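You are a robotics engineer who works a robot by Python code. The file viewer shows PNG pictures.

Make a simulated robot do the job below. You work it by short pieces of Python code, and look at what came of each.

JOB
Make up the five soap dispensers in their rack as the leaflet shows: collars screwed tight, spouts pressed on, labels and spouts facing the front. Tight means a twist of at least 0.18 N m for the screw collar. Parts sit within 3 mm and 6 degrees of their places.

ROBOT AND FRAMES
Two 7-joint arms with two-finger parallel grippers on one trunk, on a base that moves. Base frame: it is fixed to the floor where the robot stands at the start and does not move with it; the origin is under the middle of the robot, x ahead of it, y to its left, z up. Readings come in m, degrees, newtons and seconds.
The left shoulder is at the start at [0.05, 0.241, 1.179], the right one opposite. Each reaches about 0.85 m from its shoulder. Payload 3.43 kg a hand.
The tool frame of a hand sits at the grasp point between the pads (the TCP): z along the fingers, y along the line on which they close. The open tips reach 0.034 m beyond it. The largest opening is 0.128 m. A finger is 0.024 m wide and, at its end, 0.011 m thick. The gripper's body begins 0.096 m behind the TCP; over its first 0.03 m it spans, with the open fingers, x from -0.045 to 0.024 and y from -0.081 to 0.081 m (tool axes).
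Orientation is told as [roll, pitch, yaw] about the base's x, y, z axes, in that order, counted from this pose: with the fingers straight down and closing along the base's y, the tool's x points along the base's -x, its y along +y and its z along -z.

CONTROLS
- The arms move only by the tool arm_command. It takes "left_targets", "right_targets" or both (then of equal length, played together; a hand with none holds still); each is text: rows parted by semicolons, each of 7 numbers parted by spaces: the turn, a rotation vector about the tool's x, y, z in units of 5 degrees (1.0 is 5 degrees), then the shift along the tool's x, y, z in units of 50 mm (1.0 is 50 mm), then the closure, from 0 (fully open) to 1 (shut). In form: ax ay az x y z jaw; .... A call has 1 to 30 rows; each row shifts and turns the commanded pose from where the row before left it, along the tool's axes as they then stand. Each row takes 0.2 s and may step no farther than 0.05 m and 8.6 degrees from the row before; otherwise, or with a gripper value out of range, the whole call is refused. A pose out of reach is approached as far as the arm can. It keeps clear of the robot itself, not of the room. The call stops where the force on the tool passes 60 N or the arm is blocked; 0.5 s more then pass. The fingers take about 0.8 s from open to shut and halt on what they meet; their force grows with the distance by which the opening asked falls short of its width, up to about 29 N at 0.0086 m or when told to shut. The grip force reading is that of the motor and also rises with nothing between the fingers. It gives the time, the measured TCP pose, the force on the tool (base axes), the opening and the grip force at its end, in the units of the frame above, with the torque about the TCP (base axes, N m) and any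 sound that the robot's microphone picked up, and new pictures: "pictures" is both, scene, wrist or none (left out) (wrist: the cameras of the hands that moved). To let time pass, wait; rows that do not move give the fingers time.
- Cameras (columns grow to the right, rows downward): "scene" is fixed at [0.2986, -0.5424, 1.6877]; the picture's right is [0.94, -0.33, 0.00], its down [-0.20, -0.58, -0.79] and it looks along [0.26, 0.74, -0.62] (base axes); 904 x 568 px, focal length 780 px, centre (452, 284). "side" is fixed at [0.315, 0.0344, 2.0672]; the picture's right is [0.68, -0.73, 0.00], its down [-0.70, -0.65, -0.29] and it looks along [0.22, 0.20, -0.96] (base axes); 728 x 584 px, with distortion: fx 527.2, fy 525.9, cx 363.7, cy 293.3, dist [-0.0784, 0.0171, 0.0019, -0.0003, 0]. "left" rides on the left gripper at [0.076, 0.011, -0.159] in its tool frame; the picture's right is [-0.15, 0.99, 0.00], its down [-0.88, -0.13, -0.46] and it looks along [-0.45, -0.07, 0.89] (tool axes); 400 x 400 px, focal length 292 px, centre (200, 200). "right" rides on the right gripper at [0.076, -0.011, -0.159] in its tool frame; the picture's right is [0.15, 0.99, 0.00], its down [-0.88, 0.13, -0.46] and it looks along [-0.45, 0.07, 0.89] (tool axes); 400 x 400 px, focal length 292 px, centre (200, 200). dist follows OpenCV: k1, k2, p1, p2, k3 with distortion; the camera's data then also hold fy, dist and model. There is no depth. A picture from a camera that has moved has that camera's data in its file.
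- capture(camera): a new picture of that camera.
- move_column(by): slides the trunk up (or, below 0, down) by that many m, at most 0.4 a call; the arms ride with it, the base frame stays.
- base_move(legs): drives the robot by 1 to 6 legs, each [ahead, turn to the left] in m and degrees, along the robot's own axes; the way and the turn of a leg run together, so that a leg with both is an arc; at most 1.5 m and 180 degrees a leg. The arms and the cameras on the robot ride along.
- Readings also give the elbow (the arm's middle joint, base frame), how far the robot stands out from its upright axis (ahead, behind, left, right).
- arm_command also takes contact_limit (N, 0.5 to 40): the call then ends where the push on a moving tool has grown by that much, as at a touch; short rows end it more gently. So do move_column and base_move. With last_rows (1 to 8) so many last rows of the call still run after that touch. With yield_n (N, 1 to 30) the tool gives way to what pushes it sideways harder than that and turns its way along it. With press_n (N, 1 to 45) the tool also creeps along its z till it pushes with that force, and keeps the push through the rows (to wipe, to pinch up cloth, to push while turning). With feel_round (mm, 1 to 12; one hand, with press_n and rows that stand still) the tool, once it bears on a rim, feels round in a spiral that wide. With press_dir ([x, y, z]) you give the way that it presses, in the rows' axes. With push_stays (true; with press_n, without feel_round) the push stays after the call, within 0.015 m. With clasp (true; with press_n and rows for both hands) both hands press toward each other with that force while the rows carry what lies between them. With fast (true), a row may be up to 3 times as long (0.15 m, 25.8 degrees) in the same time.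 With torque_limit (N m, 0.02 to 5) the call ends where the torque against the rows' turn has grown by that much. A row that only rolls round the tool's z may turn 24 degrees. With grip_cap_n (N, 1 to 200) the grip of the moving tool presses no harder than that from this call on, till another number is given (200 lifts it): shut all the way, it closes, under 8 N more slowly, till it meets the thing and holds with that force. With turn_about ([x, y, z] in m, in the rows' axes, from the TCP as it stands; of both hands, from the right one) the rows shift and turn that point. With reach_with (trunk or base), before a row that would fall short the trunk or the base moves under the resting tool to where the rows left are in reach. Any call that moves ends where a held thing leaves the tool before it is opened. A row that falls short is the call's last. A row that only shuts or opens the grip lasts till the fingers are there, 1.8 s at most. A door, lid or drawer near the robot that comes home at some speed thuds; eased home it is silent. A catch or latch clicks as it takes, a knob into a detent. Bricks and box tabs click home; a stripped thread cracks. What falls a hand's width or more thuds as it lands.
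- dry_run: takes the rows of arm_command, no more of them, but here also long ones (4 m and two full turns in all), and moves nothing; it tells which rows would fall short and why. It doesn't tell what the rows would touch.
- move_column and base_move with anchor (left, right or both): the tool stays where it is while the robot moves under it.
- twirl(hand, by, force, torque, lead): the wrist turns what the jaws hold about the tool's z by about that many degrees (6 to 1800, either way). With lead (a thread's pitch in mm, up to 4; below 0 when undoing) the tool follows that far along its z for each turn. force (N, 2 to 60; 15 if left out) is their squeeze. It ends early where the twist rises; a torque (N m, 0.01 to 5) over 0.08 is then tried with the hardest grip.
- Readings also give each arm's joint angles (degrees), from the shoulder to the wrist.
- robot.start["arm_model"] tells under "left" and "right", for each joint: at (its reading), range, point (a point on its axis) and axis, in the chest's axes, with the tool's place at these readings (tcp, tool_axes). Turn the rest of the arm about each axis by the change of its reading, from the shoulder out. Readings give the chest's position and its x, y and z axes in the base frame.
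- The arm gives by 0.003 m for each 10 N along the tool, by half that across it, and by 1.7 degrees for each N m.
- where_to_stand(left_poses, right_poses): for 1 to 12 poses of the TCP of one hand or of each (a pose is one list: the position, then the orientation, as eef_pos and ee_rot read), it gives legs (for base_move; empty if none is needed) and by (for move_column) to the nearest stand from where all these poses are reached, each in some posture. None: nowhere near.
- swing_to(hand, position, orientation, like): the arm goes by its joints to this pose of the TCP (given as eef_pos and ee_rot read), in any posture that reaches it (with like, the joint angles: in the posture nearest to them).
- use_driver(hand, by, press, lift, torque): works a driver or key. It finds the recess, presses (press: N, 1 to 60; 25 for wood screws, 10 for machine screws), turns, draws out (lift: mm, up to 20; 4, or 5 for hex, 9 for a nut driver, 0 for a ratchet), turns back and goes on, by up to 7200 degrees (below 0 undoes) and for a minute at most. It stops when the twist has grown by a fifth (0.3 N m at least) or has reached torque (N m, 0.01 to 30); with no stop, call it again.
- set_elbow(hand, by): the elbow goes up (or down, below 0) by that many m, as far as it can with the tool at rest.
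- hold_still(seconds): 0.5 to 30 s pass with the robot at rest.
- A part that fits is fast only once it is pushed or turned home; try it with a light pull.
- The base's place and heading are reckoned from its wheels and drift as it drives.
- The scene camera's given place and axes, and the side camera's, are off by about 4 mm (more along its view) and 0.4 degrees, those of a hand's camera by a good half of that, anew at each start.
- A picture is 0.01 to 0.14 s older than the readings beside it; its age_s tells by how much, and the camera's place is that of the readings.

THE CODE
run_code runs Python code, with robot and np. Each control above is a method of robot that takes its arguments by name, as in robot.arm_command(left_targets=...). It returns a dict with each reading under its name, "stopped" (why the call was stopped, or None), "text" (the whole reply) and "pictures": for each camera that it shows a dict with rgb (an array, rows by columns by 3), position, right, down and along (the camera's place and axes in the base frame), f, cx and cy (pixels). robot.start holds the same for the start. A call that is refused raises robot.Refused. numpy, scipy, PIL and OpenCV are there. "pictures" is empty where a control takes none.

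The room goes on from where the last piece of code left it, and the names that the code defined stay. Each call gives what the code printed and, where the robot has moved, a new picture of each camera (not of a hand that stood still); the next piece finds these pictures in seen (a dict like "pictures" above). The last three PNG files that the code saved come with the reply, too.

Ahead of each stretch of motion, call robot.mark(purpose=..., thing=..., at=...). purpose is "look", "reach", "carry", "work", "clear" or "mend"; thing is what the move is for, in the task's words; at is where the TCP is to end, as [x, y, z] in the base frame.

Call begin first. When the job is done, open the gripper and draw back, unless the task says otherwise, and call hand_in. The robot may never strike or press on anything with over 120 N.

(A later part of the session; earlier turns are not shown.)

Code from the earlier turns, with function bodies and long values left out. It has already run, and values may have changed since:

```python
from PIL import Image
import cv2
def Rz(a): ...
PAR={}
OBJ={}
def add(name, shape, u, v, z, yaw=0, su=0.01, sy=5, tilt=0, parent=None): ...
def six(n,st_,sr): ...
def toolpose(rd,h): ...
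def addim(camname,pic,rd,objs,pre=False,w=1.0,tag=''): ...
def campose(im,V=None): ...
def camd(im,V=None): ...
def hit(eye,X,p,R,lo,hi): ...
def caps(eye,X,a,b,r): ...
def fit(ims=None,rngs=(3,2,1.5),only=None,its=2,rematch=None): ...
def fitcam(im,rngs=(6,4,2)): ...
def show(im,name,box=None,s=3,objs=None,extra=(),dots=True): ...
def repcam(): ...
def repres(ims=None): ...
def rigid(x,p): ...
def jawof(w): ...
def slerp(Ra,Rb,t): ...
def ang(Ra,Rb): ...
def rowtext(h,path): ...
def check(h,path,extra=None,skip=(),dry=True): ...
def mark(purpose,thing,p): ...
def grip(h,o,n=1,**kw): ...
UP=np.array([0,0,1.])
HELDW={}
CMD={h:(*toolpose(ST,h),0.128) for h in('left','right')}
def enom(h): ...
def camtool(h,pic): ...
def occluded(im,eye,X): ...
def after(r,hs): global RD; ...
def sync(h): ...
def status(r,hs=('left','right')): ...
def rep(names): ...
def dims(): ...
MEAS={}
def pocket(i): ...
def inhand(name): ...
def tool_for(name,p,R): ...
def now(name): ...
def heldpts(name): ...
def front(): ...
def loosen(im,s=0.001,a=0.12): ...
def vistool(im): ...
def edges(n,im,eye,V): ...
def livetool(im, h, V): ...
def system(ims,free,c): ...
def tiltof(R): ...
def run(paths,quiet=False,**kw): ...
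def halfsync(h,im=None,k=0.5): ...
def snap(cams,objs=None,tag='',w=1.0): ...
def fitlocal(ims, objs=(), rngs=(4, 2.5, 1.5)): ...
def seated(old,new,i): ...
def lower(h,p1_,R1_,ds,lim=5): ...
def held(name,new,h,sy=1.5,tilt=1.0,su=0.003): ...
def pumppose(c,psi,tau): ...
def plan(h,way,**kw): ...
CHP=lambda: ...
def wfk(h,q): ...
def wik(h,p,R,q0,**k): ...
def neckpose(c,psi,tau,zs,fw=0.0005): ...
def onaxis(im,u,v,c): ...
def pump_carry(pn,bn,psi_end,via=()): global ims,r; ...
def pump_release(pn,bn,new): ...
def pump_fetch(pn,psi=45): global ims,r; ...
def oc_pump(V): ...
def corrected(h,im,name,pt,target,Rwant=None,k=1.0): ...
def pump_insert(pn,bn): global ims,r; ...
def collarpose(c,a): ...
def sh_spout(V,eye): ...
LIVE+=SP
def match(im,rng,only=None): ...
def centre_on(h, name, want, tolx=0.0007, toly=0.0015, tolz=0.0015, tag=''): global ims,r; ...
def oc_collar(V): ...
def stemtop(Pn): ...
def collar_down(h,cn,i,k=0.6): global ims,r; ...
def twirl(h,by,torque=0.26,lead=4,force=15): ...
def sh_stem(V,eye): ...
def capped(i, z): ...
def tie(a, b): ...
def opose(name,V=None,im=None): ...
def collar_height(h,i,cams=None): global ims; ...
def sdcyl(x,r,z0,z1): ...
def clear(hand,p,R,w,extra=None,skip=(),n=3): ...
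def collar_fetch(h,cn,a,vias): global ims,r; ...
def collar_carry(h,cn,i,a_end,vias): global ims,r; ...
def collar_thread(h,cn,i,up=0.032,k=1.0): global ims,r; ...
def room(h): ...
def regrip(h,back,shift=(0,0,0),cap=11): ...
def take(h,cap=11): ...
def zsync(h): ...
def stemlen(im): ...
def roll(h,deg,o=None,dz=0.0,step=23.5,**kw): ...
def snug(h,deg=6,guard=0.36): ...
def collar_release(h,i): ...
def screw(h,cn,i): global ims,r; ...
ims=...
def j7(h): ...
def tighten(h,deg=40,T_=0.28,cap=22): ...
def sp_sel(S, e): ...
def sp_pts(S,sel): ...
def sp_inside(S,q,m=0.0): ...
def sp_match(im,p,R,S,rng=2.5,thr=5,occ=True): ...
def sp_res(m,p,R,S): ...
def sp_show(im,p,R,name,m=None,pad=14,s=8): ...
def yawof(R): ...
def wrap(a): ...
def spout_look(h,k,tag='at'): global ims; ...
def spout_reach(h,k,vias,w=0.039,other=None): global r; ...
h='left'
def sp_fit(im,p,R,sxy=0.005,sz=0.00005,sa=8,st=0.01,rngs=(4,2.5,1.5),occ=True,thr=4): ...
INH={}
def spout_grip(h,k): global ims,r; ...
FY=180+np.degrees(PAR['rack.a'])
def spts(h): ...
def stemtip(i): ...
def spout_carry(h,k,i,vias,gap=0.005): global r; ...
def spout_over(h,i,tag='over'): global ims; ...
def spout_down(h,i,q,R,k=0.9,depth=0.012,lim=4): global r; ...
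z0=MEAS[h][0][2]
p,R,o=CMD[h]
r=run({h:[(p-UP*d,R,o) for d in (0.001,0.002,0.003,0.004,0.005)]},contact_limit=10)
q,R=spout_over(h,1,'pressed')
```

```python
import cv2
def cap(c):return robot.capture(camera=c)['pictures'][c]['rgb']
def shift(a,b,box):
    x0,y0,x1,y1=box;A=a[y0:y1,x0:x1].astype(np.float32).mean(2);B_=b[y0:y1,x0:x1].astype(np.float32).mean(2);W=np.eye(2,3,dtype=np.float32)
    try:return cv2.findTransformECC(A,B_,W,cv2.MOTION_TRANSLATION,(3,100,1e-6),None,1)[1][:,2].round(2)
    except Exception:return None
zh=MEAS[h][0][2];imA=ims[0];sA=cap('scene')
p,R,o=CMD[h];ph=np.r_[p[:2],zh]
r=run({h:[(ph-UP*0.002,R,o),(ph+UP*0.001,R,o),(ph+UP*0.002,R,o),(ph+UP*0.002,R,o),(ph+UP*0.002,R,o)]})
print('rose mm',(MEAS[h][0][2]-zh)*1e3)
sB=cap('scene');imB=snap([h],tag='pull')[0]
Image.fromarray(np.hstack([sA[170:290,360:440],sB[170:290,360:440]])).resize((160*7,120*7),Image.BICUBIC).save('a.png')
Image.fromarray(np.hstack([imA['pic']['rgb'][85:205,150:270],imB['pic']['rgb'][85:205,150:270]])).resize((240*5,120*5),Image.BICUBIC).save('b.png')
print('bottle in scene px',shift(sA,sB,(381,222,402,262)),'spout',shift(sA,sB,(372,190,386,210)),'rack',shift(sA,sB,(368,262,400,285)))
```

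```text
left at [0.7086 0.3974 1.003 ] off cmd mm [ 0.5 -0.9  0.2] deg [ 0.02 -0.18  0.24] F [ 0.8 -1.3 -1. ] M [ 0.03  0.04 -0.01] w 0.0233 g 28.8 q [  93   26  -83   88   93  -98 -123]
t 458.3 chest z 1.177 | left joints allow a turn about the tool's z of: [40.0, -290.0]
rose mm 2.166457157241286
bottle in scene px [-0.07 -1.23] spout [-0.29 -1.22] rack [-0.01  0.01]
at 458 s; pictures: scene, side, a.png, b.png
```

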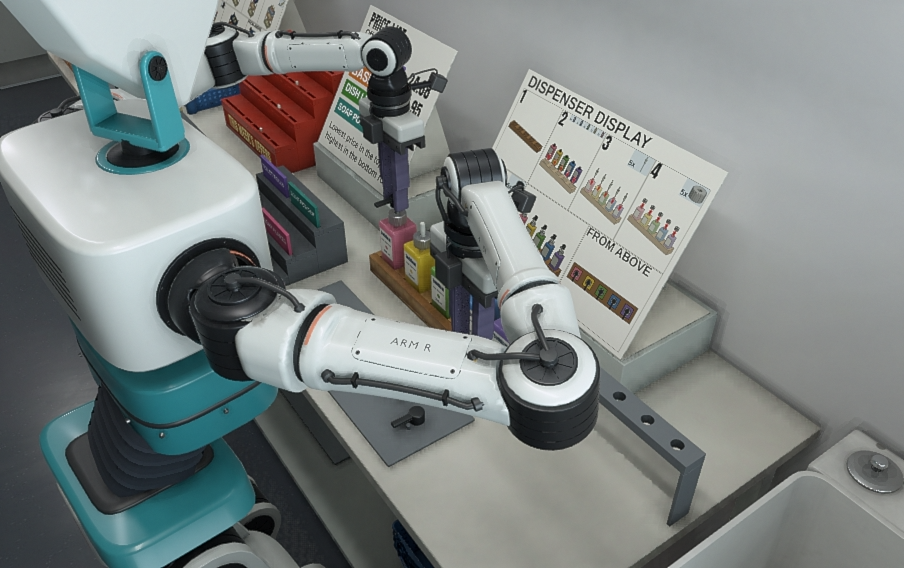

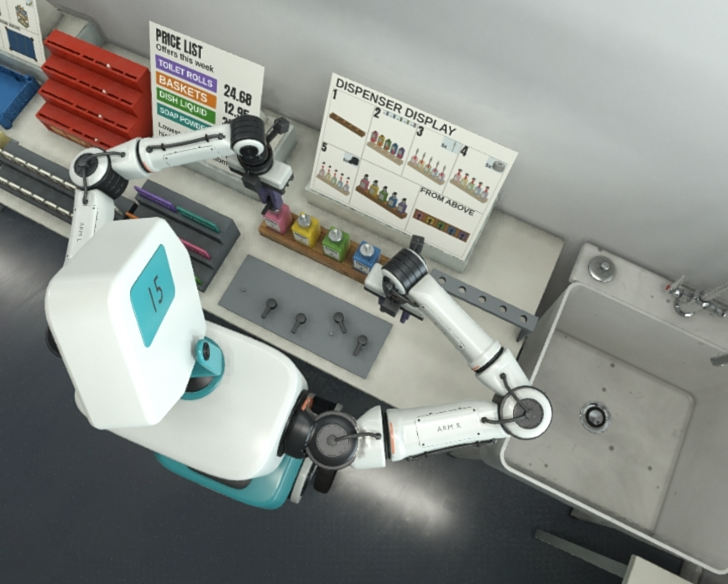

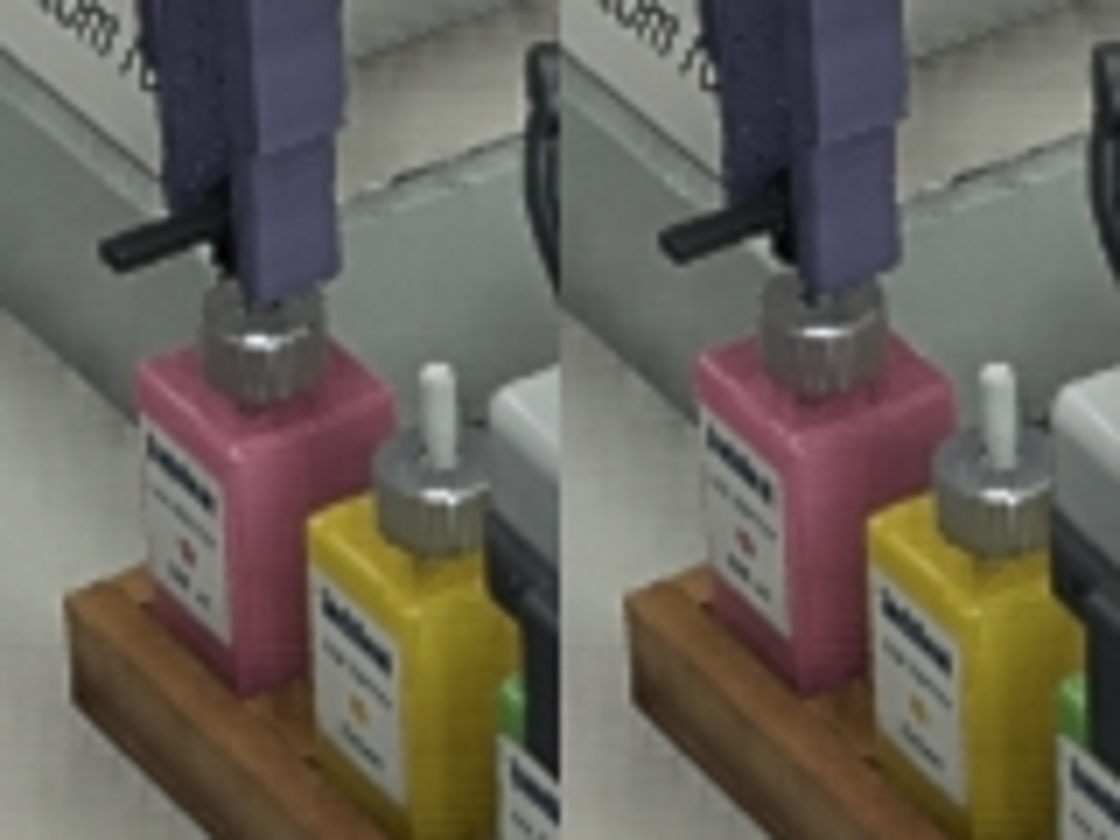

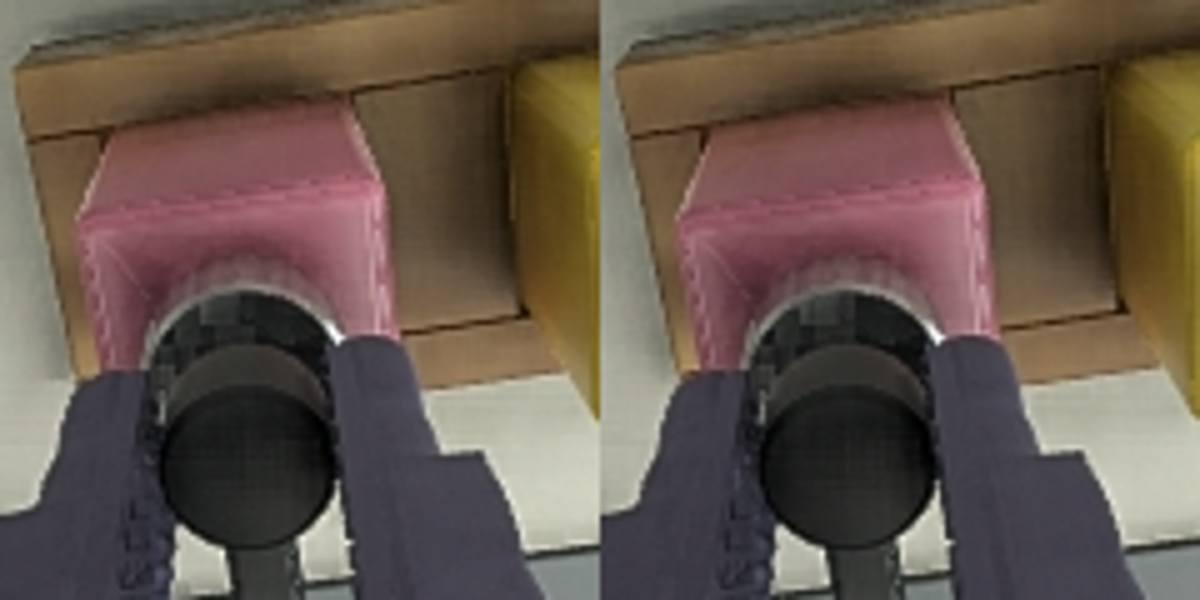

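```python
def spout_release(h,k,i,ph):
    global r,ims
    p,R,o=CMD[h]
    mark('clear','spout',ph+UP*0.05)
    r=run({h:[(ph-UP*0.001,R,o),(ph-UP*0.001,R,o),(ph-UP*0.001,R,0.039)]});HELDW[h]=0
    ims=snap([h],tag='left T%d'%i);fitlocal(ims,['B%d'%i]);tp_,Rt=livetool(ims[0],h,PAR);t,Q=INH[h]
    c=np.r_[(tp_+Rt@t)[:2],ph[2]-t[2]];p,R,m=sp_fit(ims[0],c,Rz(yawof(Rt@Q)),occ=False);sp_show(ims[0],p,R,'b.png',m,s=6)
    add('T%d'%i,'spout',p[0],p[1],float(p[2]),yawof(R));LIVE.append('T%d'%i)
    print('spout on',i,p.round(4),'yaw %.1f'%yawof(R));rep(['B%d'%i])
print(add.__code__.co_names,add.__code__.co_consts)
spout_release(h,1,1,ph);print(opose('T1'),OBJ['T1'])
```

```text
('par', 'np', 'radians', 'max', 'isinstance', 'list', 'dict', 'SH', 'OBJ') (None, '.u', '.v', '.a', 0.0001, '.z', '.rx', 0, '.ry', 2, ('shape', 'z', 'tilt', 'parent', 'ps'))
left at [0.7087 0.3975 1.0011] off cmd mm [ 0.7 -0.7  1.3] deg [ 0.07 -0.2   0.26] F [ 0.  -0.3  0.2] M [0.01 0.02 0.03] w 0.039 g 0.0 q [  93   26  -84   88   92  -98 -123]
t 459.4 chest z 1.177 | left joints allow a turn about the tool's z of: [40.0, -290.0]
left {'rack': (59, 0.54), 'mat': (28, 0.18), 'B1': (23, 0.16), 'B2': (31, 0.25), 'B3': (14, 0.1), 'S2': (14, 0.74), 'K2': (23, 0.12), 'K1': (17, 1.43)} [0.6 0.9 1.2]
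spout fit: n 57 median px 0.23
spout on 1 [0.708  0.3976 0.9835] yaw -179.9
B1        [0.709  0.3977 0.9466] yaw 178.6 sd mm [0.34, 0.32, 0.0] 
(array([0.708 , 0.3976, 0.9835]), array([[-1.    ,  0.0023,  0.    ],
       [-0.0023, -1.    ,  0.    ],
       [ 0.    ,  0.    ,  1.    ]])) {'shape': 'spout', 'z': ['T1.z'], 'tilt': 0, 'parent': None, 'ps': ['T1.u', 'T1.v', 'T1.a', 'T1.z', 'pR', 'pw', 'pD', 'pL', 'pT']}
at 459 s; pictures: scene, left, side, b.png
```

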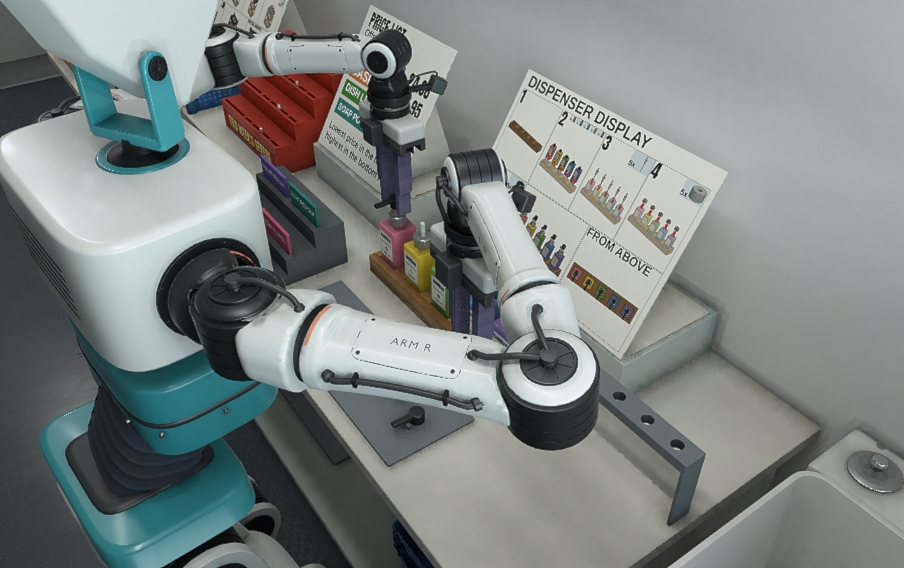

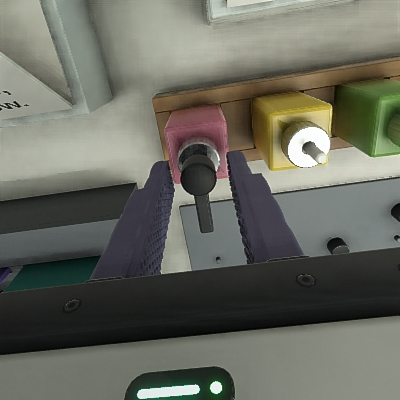

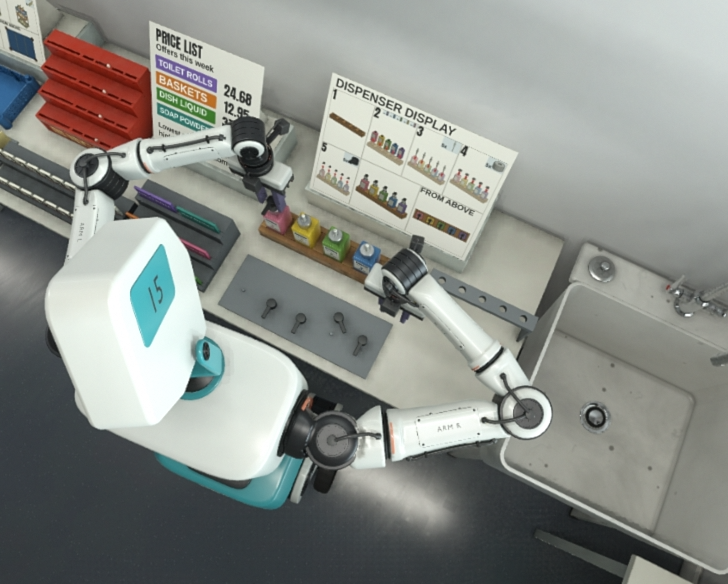

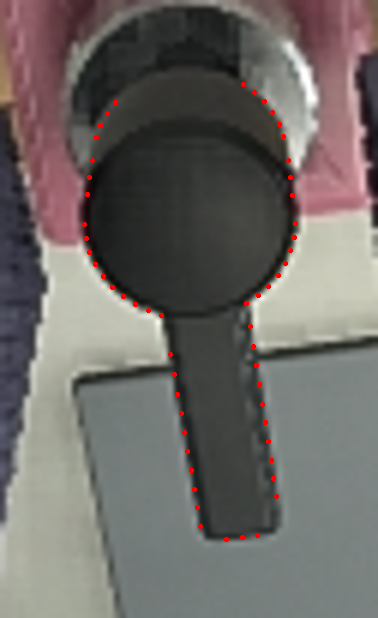

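```python
p0=CMD[h][0]
ok=spout_reach(h,2,[(p0+UP*0.04,0.0),((0.60,0.355,1.035),0.6)])
if ok:p,R,e,da=spout_look(h,2)
```

```text
left 11 rows; nearest: [(0.0068, 'table', 10), (0.0072, 'T1', 0), (0.0077, 's2', 9), (0.0167, 'S1', 0)]
every row is in reach
left at [0.519  0.3164 0.8624] off cmd mm [1.  0.6 1.6] deg [-0.01 -0.3   0.41] F [ 0.2  0.1 -0.5] M [ 0.01 -0.01 -0.03] w 0.039 g 0.1 q [ 80  22 -97 124  76 -86 -82]
t 462.0 chest z 1.1766 | left joints allow a turn about the tool's z of: [90.0, -260.0]
left {'mat': (47, 0.1), 's2': (39, 0.46), 's3': (31, 0.82)} [1.  0.6 0.7]
spout fit: n 63 median px 0.17
spout [0.5185 0.3151 0.8421] yaw -179.9 in tool mm [ 0.56  0.36 19.97] yaw off -0.5 lean [ 0.24 -0.07]
at 462 s; pictures: scene, left, side, a.png
```

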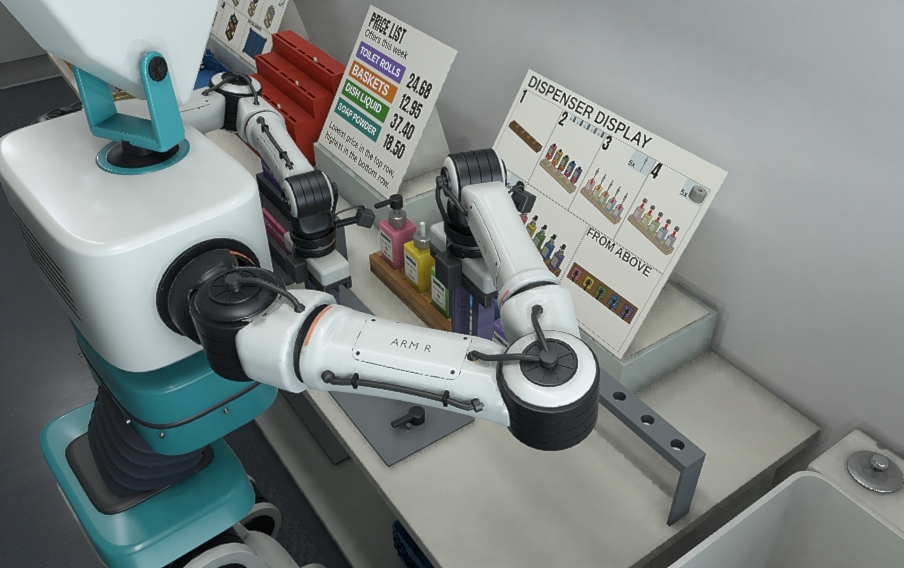

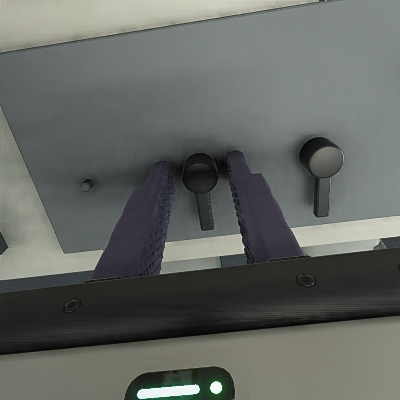

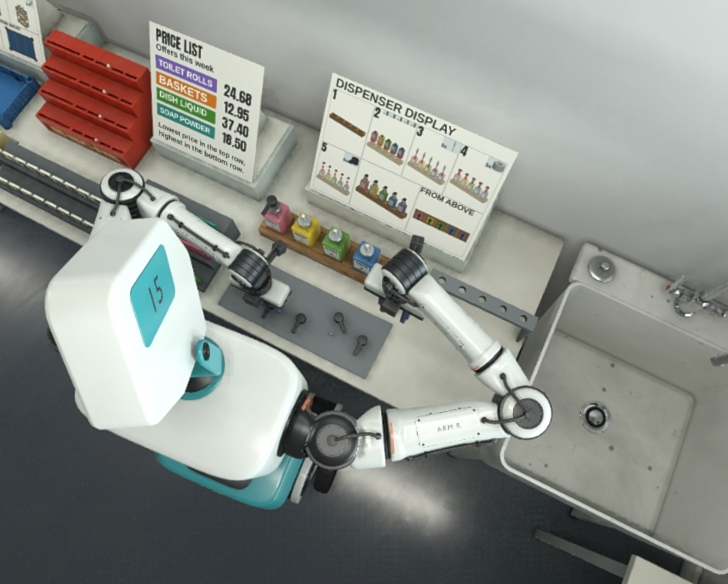

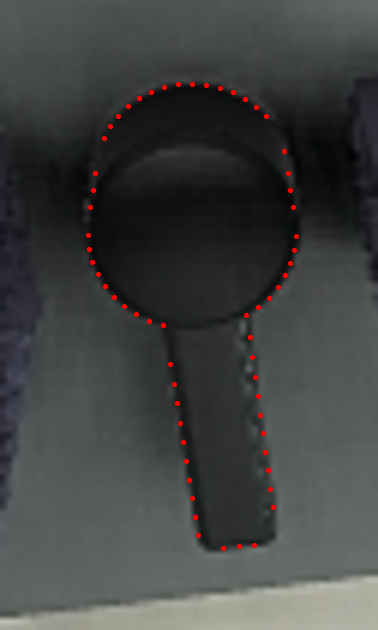

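```python
ok=spout_grip(h,2);print(ok)
if ok:
    p,R,o=CMD[h];mark('carry','spout',stemtip(2)+UP*0.04)
    r=run({h:[(p+UP*d,R,o) for d in (0.003,0.007,0.012)]},contact_limit=6)
    if not r['stopped']:
        ims=snap([h],tag='off stud');fitlocal(ims,[]);tp_,Rt=livetool(ims[0],h,PAR);t,Q=INH[h]
        p,R,m=sp_fit(ims[0],tp_+Rt@t,Rt@Q,occ=False,rngs=(2.5,1.8,1.5));t2,Q2=Rt.T@(p-tp_),Rt.T@R
        print('in hand now',(t2*1e3).round(2),'yaw off %.1f'%wrap(yawof(R)-180-yawof(Rt)))
        if np.linalg.norm(t2-t)<0.001:
            INH[h]=(0.5*(t+t2),Q2);p0=CMD[h][0]
            ok=spout_carry(h,2,2,[(p0+UP*0.04,0.0),((0.60,0.316,1.045),0.6)])
            if ok:q,R=spout_over(h,2);rep(['B2','S2'])
```

```text
spout fit: n 63 median px 0.17
left at [0.519  0.3165 0.8624] off cmd mm [1.  0.7 1.6] deg [-0.02 -0.31  0.42] F [-0.6 -0.  -0.1] M [-0.03  0.02  0.01] w 0.0231 g 29.1 q [ 80  22 -97 124  76 -86 -82]
t 462.7 chest z 1.1766 | left joints allow a turn about the tool's z of: [90.0, -260.0]
left {'mat': (49, 0.1), 's3': (31, 0.83)} [0.9 0.5 0.7]
spout fit: n 61 median px 0.16
before [ 0.56  0.36 19.97] in hand [ 0.09  0.06 20.28] yaw off -0.7
True
left at [0.5205 0.316  0.8743] off cmd mm [2.5 0.3 1.5] deg [-0.1  -0.26  0.31] F [-0.1 -0.1  0. ] M [ 0.02 -0.01  0.01] w 0.0231 g 28.9 q [ 81  22 -96 124  78 -87 -82]
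t 463.8 chest z 1.1766 | left joints allow a turn about the tool's z of: [90.0, -260.0]
left {'mat': (55, 0.07), 's3': (34, 0.92)} [0.8 0.3 1.2]
spout fit: n 60 median px 0.20
in hand now [ 0.09  0.01 20.27] yaw off -0.7
left 10 rows; nearest: [(0.005, 'S2', 9), (0.0304, 'table', 0), (0.0312, 'K2', 9), (0.0338, 'B2', 9)]
every row is in reach
left at [0.708  0.3146 1.0205] off cmd mm [ 0.2 -0.6  0.5] deg [ 0.13 -0.09  0.33] F [ 0.4 -0.2  0.1] M [-0.01  0.01 -0.01] w 0.0231 g 28.9 q [  96   13  -83   81   94  -99 -116]
t 466.2 chest z 1.1761 | left joints allow a turn about the tool's z of: [50.0, -290.0]
left {'rack': (67, 0.58), 'mat': (24, 0.08), 'B1': (28, 0.28), 'B2': (17, 0.27), 'B4': (18, 0.24), 'B3': (32, 0.39), 's4': (38, 0.54), 's5': (10, 0.43), 'K4': (7, 0.73), 'S3': (10, 0.27), 'K3': (23, 0.28), 'K2': (9, 1.11), 'K1': (15, 0.89), 'T1': (42, 0.94)} [0.2 1.5 0.7]
mouth - stem tip mm [-1.3  -0.61  5.45] mouth - bottle axis [-2.33 -1.02] lean [-0.12 -0.09] yaw -179.6
B2        [0.709  0.3155 0.9466] yaw 179.5 sd mm [0.56, 0.42, 0.0] 
S2        [0.7079 0.3151 0.9486] yaw -0.0 sd mm [0.29, 0.22, 0.0]
at 466 s; pictures: scene, left, side, a.png
```

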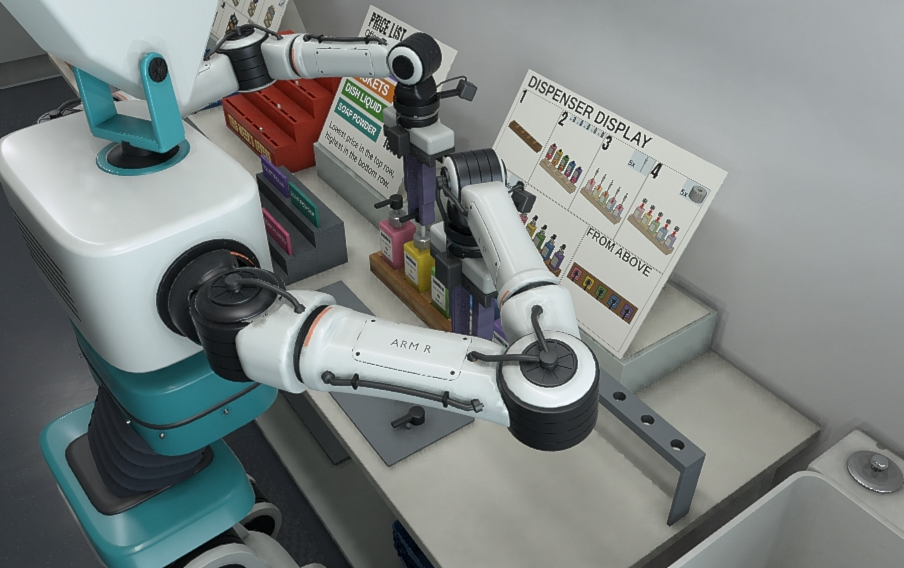

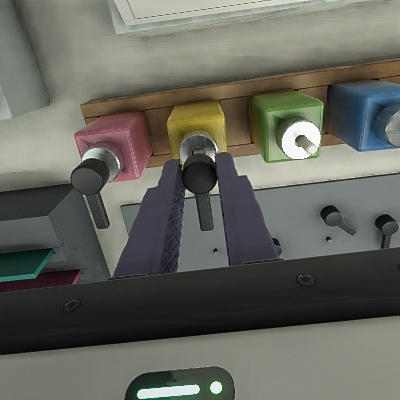

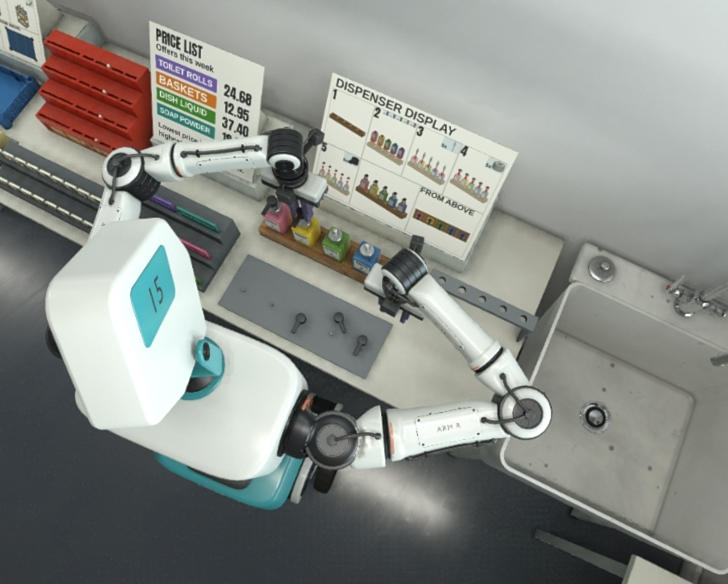

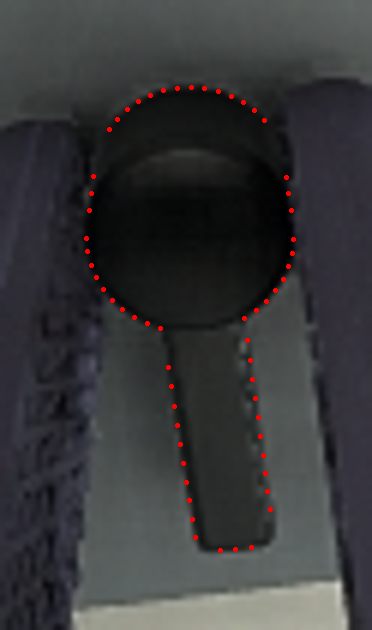

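```python
q,R=spout_down(h,2,q,R,depth=0.018,lim=10);print([l for l in r['text'].split('\n') if 'heard' in l]);print('spout top z',MEAS[h][0][2]-INH[h][0][2])
```

```text
left at [0.7105 0.3147 1.0023] off cmd mm [ 1.  -1.3 -0.5] deg [ 0.17 -0.13  0.08] F [-1.8  1.1  2.9] M [-0.    0.1   0.05] w 0.0231 g 28.9 q [  94   13  -84   81   92  -98 -117]
t 469.4 chest z 1.1761 | left joints allow a turn about the tool's z of: [50.0, -290.0] | heard: snap | stopped in row 12 (left hand): the force on the tool changed by as much as was asked; the commanded pose now lies on the row's line, as far along as the tool got
left {'rack': (71, 0.61), 'mat': (23, 0.04), 'B1': (28, 0.29), 'B2': (19, 0.12), 'B4': (15, 0.22), 'B3': (32, 0.35), 's4': (20, 0.74), 'S3': (12, 0.4), 'K3': (23, 0.24), 'K1': (16, 1.04), 'T1': (38, 1.03)} [ 0.1  2.1 -0. ]
mouth - stem tip mm [  0.69  -0.4  -11.66] mouth - bottle axis [-0.88 -0.43] lean [ 0.   -0.06] yaw 180.0
['heard: snap']
spout top z 0.9820441095767356
at 469 s; pictures: scene, left, side
```

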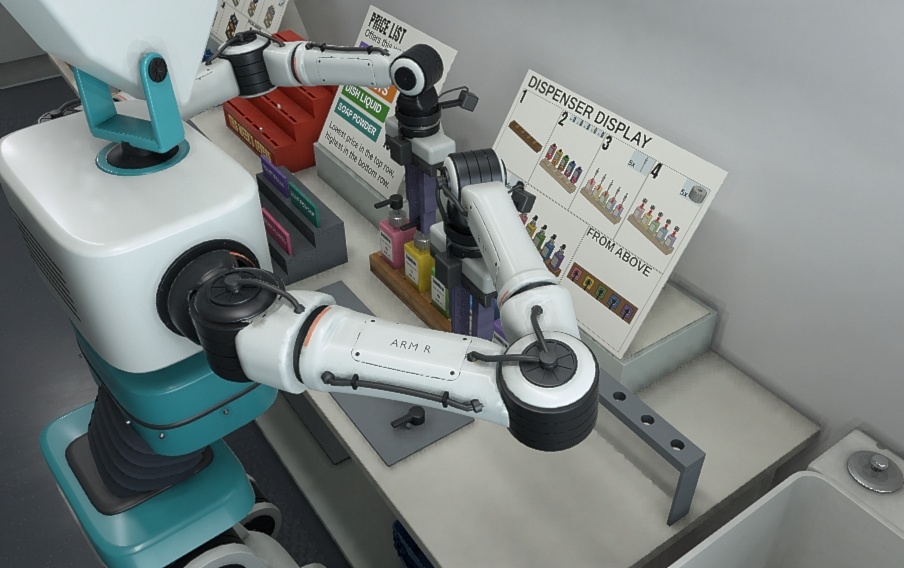

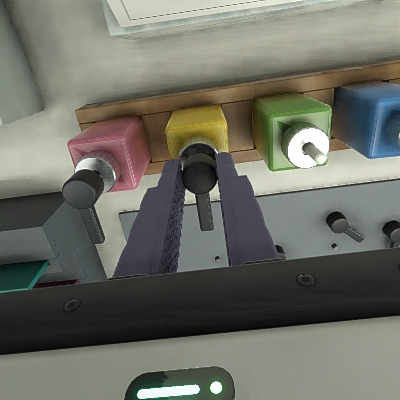

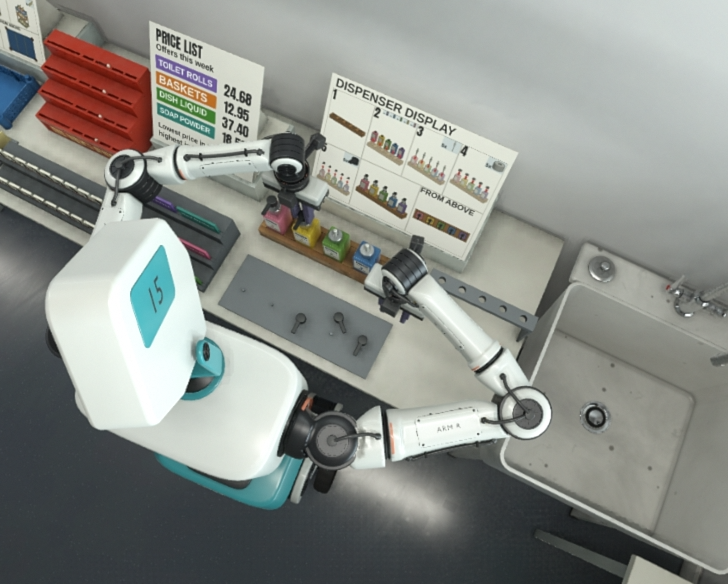

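```python
def spout_pull(h,i,sbox=None,up=0.003):
    global r,ph
    zh=MEAS[h][0][2];a=cap(h);sA=cap('scene');p,R,o=CMD[h];off=max(0,zh-p[2]-0.001);ph=np.r_[p[:2],zh]
    mark('work','spout',ph+UP*up)
    r=run({h:[(ph+UP*0.001,R,o),(ph+UP*up,R,o)]})
    b=cap(h);sB=cap('scene');rose=MEAS[h][0][2]-zh
    Image.fromarray(np.hstack([a[85:205,150:270],b[85:205,150:270]])).resize((240*5,120*5),Image.BICUBIC).save('a.png')
    sb_=shift(a,b,(178,118,224,150));sr_=shift(a,b,(140,92,260,108) if 0 else ((228,92,252,155) if h=='left' else (148,92,172,155)))
    print('rose mm %.1f'%(rose*1e3),'hand picture: bottle',sb_,'rack',sr_,'scene bottle',shift(sA,sB,sbox) if sbox else None)
    return rose,sb_
rose,sb_=spout_pull(h,2,(406,250,428,285))
if rose>0.0018 and sb_ is not None and np.abs(sb_).max()<0.35:spout_release(h,2,2,ph)
```

```text
left at [0.7101 0.3151 1.0042] off cmd mm [ 0.7 -0.9 -1.1] deg [ 0.07 -0.05  0.02] F [-0.7 -0.1 -1.3] M [ 0.04  0.05 -0.01] w 0.0231 g 29.4 q [  94   13  -83   81   92  -98 -117]
t 470.1 chest z 1.176 | left joints allow a turn about the tool's z of: [50.0, -290.0]
rose mm 1.9 hand picture: bottle [0.03 0.  ] rack [ 0.6  -0.15] scene bottle [-0.13 -0.7 ]
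left at [0.7093 0.3162 1.0008] off cmd mm [-0.2  0.3 -0.5] deg [ 0.18 -0.14  0.  ] F [ 0.4 -0.3  0. ] M [0. 0. 0.] w 0.0392 g 0.0 q [  93   13  -84   82   92  -98 -117]
t 471.2 chest z 1.176 | left joints allow a turn about the tool's z of: [50.0, -290.0]
left {'rack': (67, 0.59), 'mat': (18, 0.06), 'B1': (17, 0.3), 'B2': (22, 0.25), 'B4': (15, 0.28), 'B3': (34, 0.34), 's4': (24, 0.6), 'S3': (12, 0.39), 'K3': (23, 0.25), 'K2': (11, 0.61), 'K1': (15, 0.8), 'T1': (33, 1.08)} [0.9 1.2 0.2]
spout fit: n 57 median px 0.30
spout on 2 [0.7079 0.3154 0.9821] yaw 179.8
B2        [0.7092 0.3157 0.9466] yaw 179.3 sd mm [0.38, 0.35, 0.0]
at 471 s; pictures: scene, left, side, a.png, b.png
```

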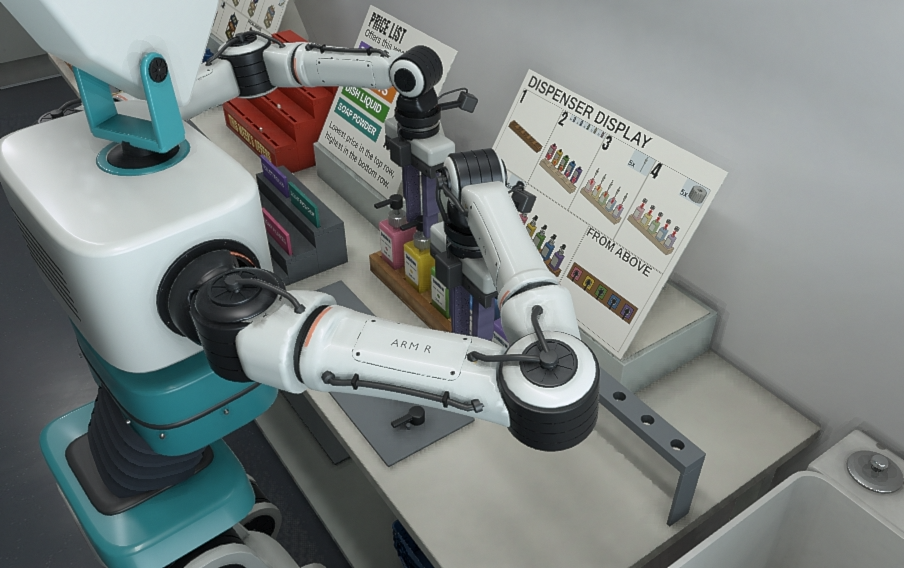

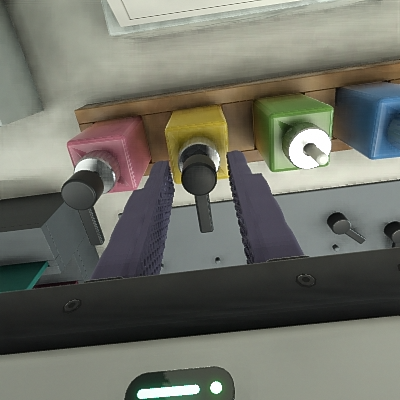

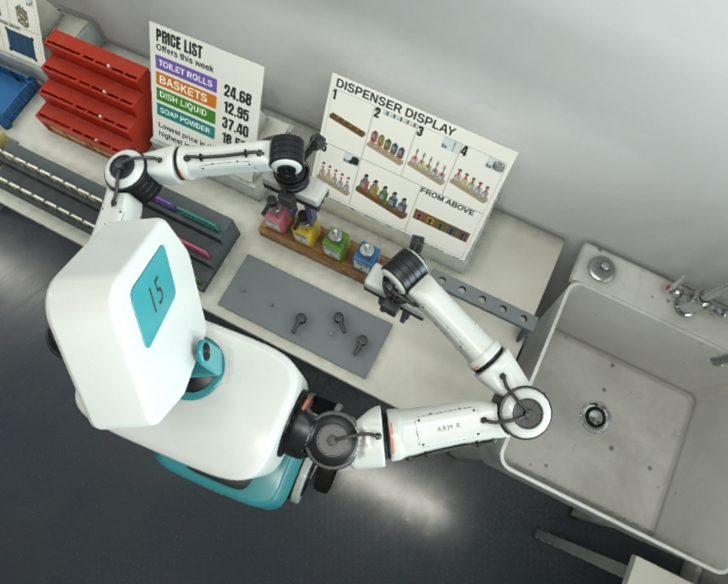

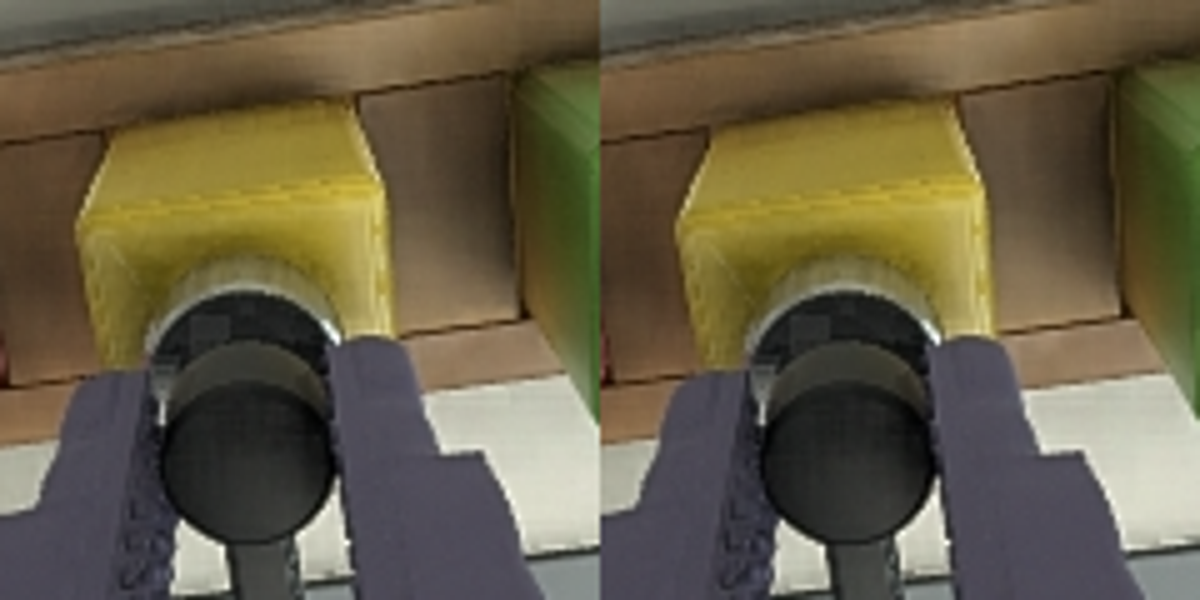

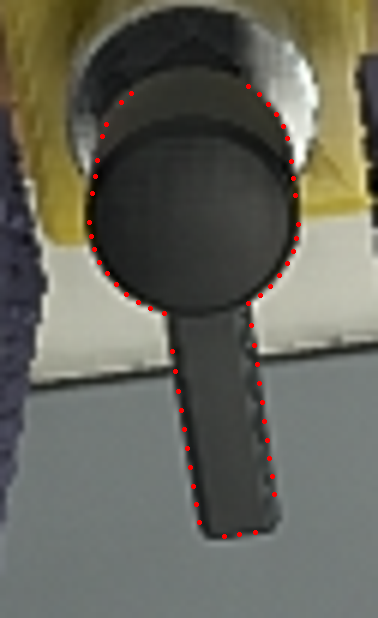

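```python
p0=CMD[h][0]
ok=spout_reach(h,3,[(p0+UP*0.04,0.0),((0.60,0.275,1.035),0.6)])
if ok:p,R,e,da=spout_look(h,3)
```

```text
left 11 rows; nearest: [(0.0068, 'table', 10), (0.0076, 'T2', 0), (0.0077, 's3', 9), (0.017, 'S2', 0)]
every row is in reach
left at [0.5206 0.2342 0.8627] off cmd mm [2.5 0.5 1.9] deg [ 0.05 -0.07  0.02] F [0.5 0.4 1.2] M [0.03 0.   0.01] w 0.0392 g 0.0 q [ 81   6 -97 112  79 -86 -79]
t 473.9 chest z 1.1739 | left joints allow a turn about the tool's z of: [90.0, -260.0]
left {'mat': (39, 0.07), 's3': (37, 0.65), 's4': (42, 0.71)} [0.1 0.3 0.8]
spout fit: n 61 median px 0.21
spout [0.5186 0.2338 0.8421] yaw -179.9 in tool mm [-1.3   0.29 20.11] yaw off -0.1 lean [0.05 0.04]
at 474 s; pictures: scene, left, side, a.png
```

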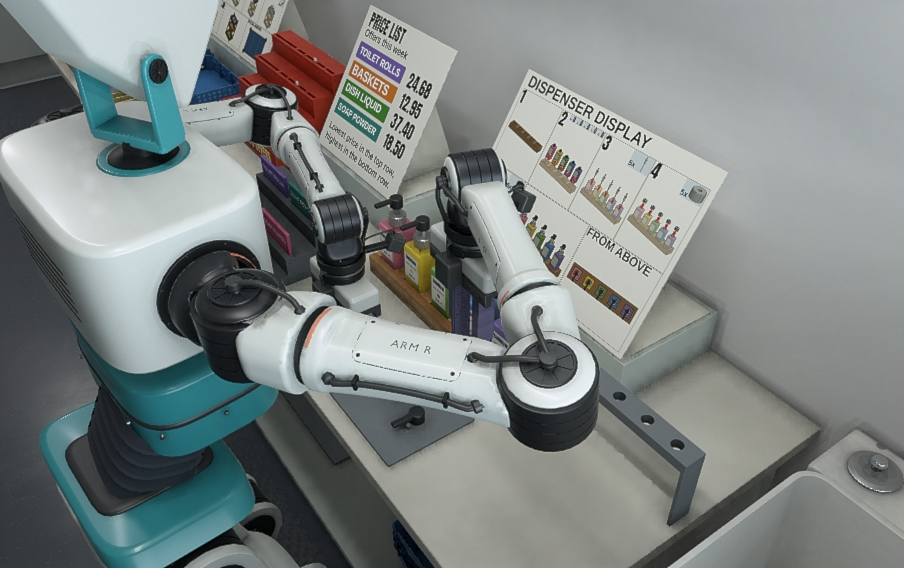

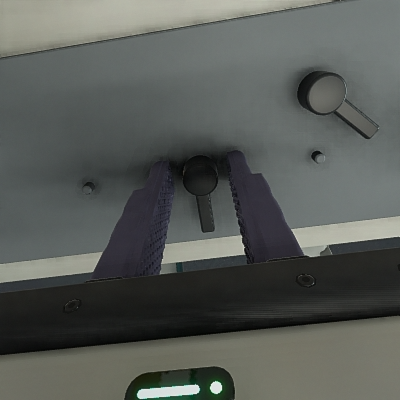

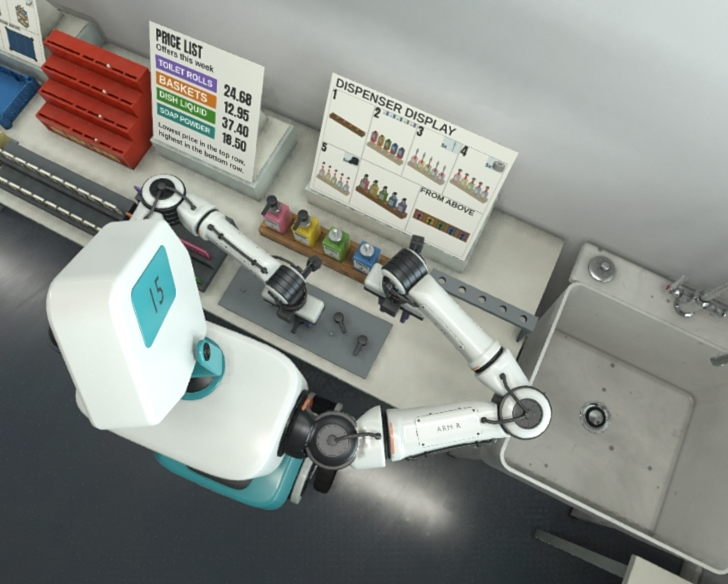

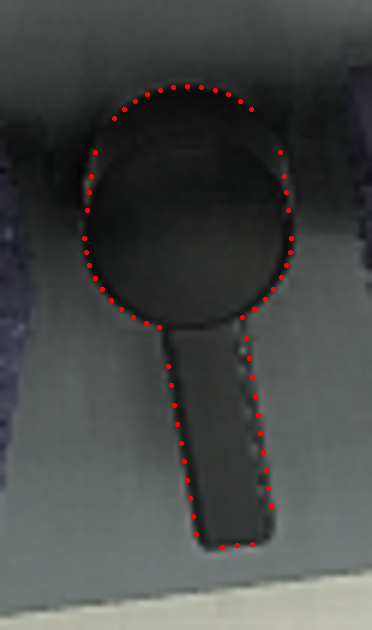

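```python
ok=spout_grip(h,3);print(ok)
if ok:
    p0=CMD[h][0]
    _plan=plan
    def plan(h_,way,**kw):   # start with two short straight rows, for the stud
        p,R,o=CMD[h_];return [(p+UP*0.004,R,o),(p+UP*0.014,R,o)]+_plan(h_,way,start=(p+UP*0.014,R,o),**kw)
    try:ok=spout_carry(h,3,3,[(p0+UP*0.055,0.0),((0.60,0.234,1.045),0.6)])
    finally:plan=_plan
    if ok:q,R=spout_over(h,3);rep(['B3','S3'])
```

```text
spout fit: n 61 median px 0.21
left at [0.5205 0.2342 0.8626] off cmd mm [2.4 0.5 1.8] deg [ 0.04 -0.06  0.02] F [-0.1 -0.9 -0.6] M [0.02 0.   0.  ] w 0.023 g 29.0 q [ 81   6 -97 112  79 -86 -79]
t 474.6 chest z 1.1738 | left joints allow a turn about the tool's z of: [90.0, -260.0]
left {'mat': (41, 0.11), 's4': (41, 0.58)} [0.1 0.4 0.6]
spout fit: n 59 median px 0.18
before [-1.3   0.29 20.11] in hand [-1.54  0.03 20.51] yaw off 0.0
True
left 12 rows; nearest: [(0.005, 'S3', 11), (0.005, 'table', 0), (0.0296, 'K3', 11), (0.0338, 'B3', 11)]
every row is in reach
left at [0.7096 0.2315 1.0203] off cmd mm [-0.5 -1.6 -0. ] deg [-0.07  0.02  0.09] F [0.9 0.4 0.3] M [-0.03 -0.03 -0.04] w 0.023 g 28.8 q [  96   -2  -83   68   93  -99 -115]
t 477.5 chest z 1.1778 | left joints allow a turn about the tool's z of: [50.0, -290.0]
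left {'rack': (102, 0.67), 'mat': (47, 0.15), 'B1': (16, 0.2), 'B2': (28, 0.21), 'B5': (20, 0.67), 'B4': (34, 0.33), 'B3': (19, 0.13), 's4': (26, 0.67), 's5': (15, 0.33), 'K5': (8, 0.17), 'S4': (13, 0.81), 'K4': (24, 0.25), 'K3': (9, 1.14), 'K2': (16, 0.9), 'K1': (12, 1.01), 'T1': (3, 0.42), 'T2': (33, 1.05)} [ 0.5  1.4 -0.3]
mouth - stem tip mm [-1.41 -1.98  5.76] mouth - bottle axis [-1.79 -1.99] lean [-0.07  0.1 ] yaw -179.8
B3        [0.7089 0.233  0.9466] yaw 180.1 sd mm [0.51, 0.36, 0.0] 
S3        [0.7085 0.233  0.9486] yaw -0.0 sd mm [0.32, 0.21, 0.0]
at 477 s; pictures: scene, left, side, a.png
```

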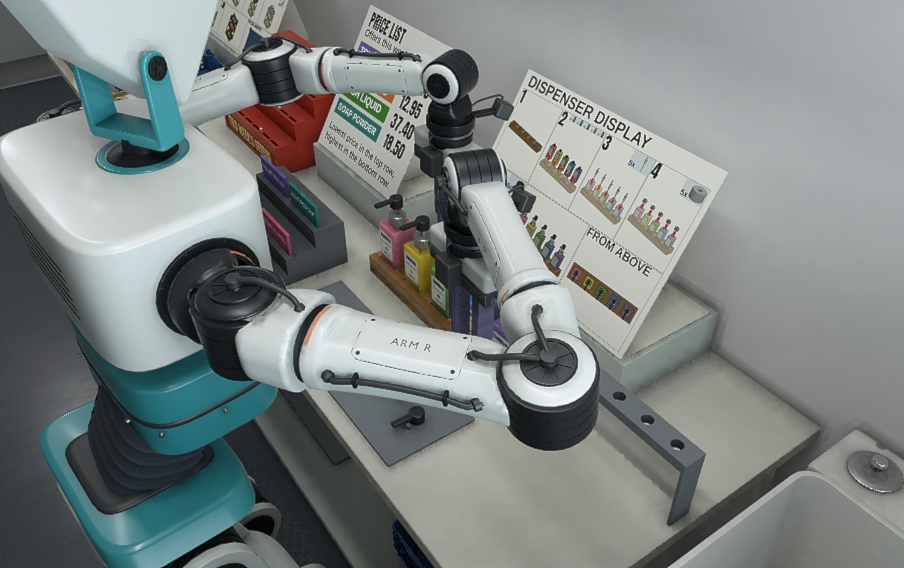

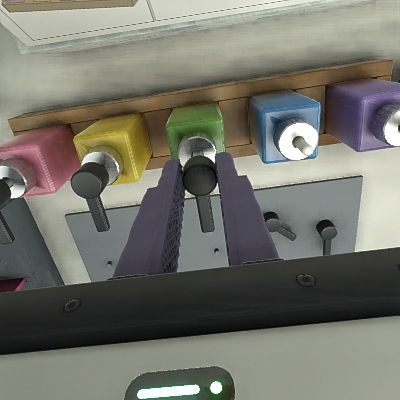

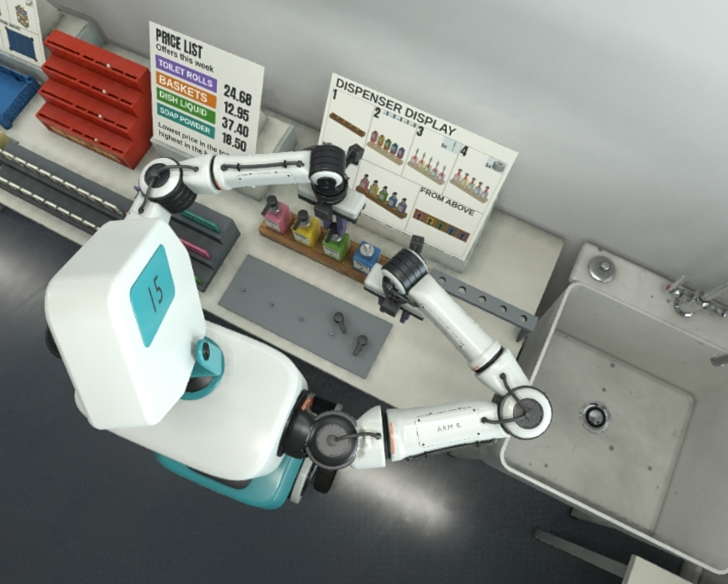

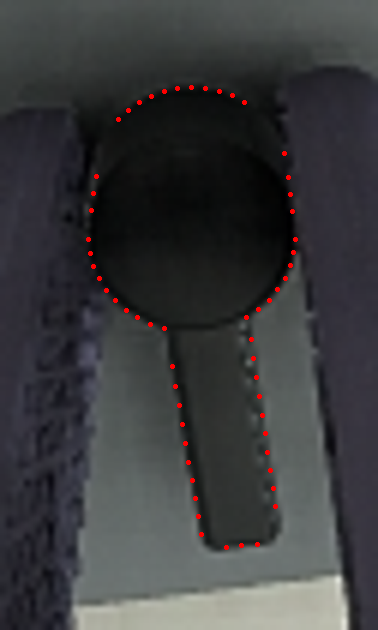

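```python
def heard(r):return [l for l in r['text'].split('\n') if 'heard' in l]
q,R=spout_down(h,3,q,R,k=0.8,depth=0.018,lim=10);hd=heard(r);print(hd,'spout top z',MEAS[h][0][2]-INH[h][0][2])
if hd and 'snap' in hd[0] and q[2]-stemtip(3)[2]<-0.010:
    rose,sb_=spout_pull(h,3)
    if rose>0.0016 and sb_ is not None and np.abs(sb_).max()<0.35:spout_release(h,3,3,ph)
```

```text
left at [0.7104 0.2324 1.0027] off cmd mm [-0.9 -2.2  0. ] deg [-0.18 -0.04  0.15] F [ 0.3 -0.2  0.4] M [-0.01  0.    0.02] w 0.023 g 29.5 q [  94   -1  -83   69   91  -97 -115]
t 480.5 chest z 1.1777 | left joints allow a turn about the tool's z of: [50.0, -290.0] | heard: snap | stopped in row 12 (left hand): the force on the tool changed by as much as was asked; the commanded pose now lies on the row's line, as far along as the tool got
left {'rack': (85, 0.65), 'mat': (43, 0.12), 'B1': (20, 0.45), 'B2': (27, 0.23), 'B5': (16, 0.7), 'B4': (33, 0.26), 'B3': (20, 0.14), 's4': (15, 0.12), 's5': (3, 0.16), 'S4': (14, 0.42), 'K4': (23, 0.39), 'K3': (5, 1.18), 'K2': (16, 0.86), 'K1': (10, 1.12), 'T2': (33, 1.13)} [-0.1  1.2  0. ]
mouth - stem tip mm [ -0.42  -0.22 -12.07] mouth - bottle axis [-1.06 -0.25] lean [-0.07  0.08] yaw -179.8
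['heard: snap'] spout top z 0.9822116077844494
left at [0.7113 0.2353 1.005 ] off cmd mm [-0.   0.7 -0.7] deg [-0.2   0.08  0.17] F [-0.7 -0.9 -0.3] M [-0.06  0.08  0.  ] w 0.023 g 28.9 q [  94   -1  -83   69   91  -98 -116]
t 481.4 chest z 1.1778 | left joints allow a turn about the tool's z of: [50.0, -290.0]
rose mm 2.3 hand picture: bottle [0.04 0.01] rack [ 0.34 -0.09] scene bottle None
left at [0.7124 0.2352 1.0019] off cmd mm [1.  0.6 0.2] deg [ 0.   -0.02  0.27] F [ 0.  0. -1.] M [ 0.02 -0.01 -0.01] w 0.039 g 0.0 q [  94   -1  -83   69   91  -98 -115]
t 482.3 chest z 1.1778 | left joints allow a turn about the tool's z of: [50.0, -290.0]
left {'rack': (84, 0.56), 'mat': (40, 0.12), 'B1': (21, 0.76), 'B2': (16, 0.25), 'B5': (15, 0.68), 'B4': (30, 0.22), 'B3': (25, 0.15), 'S4': (14, 0.56), 'K4': (23, 0.36), 'K3': (12, 1.0), 'K2': (16, 0.71), 'K1': (10, 1.11), 'T2': (24, 0.89)} [1.1 1.4 0.6]
spout fit: n 56 median px 0.24
spout on 3 [0.7084 0.2335 0.9822] yaw -179.6
B3        [0.7093 0.2338 0.9466] yaw 179.6 sd mm [0.37, 0.29, 0.0]
at 482 s; pictures: scene, left, side, a.png, b.png
```

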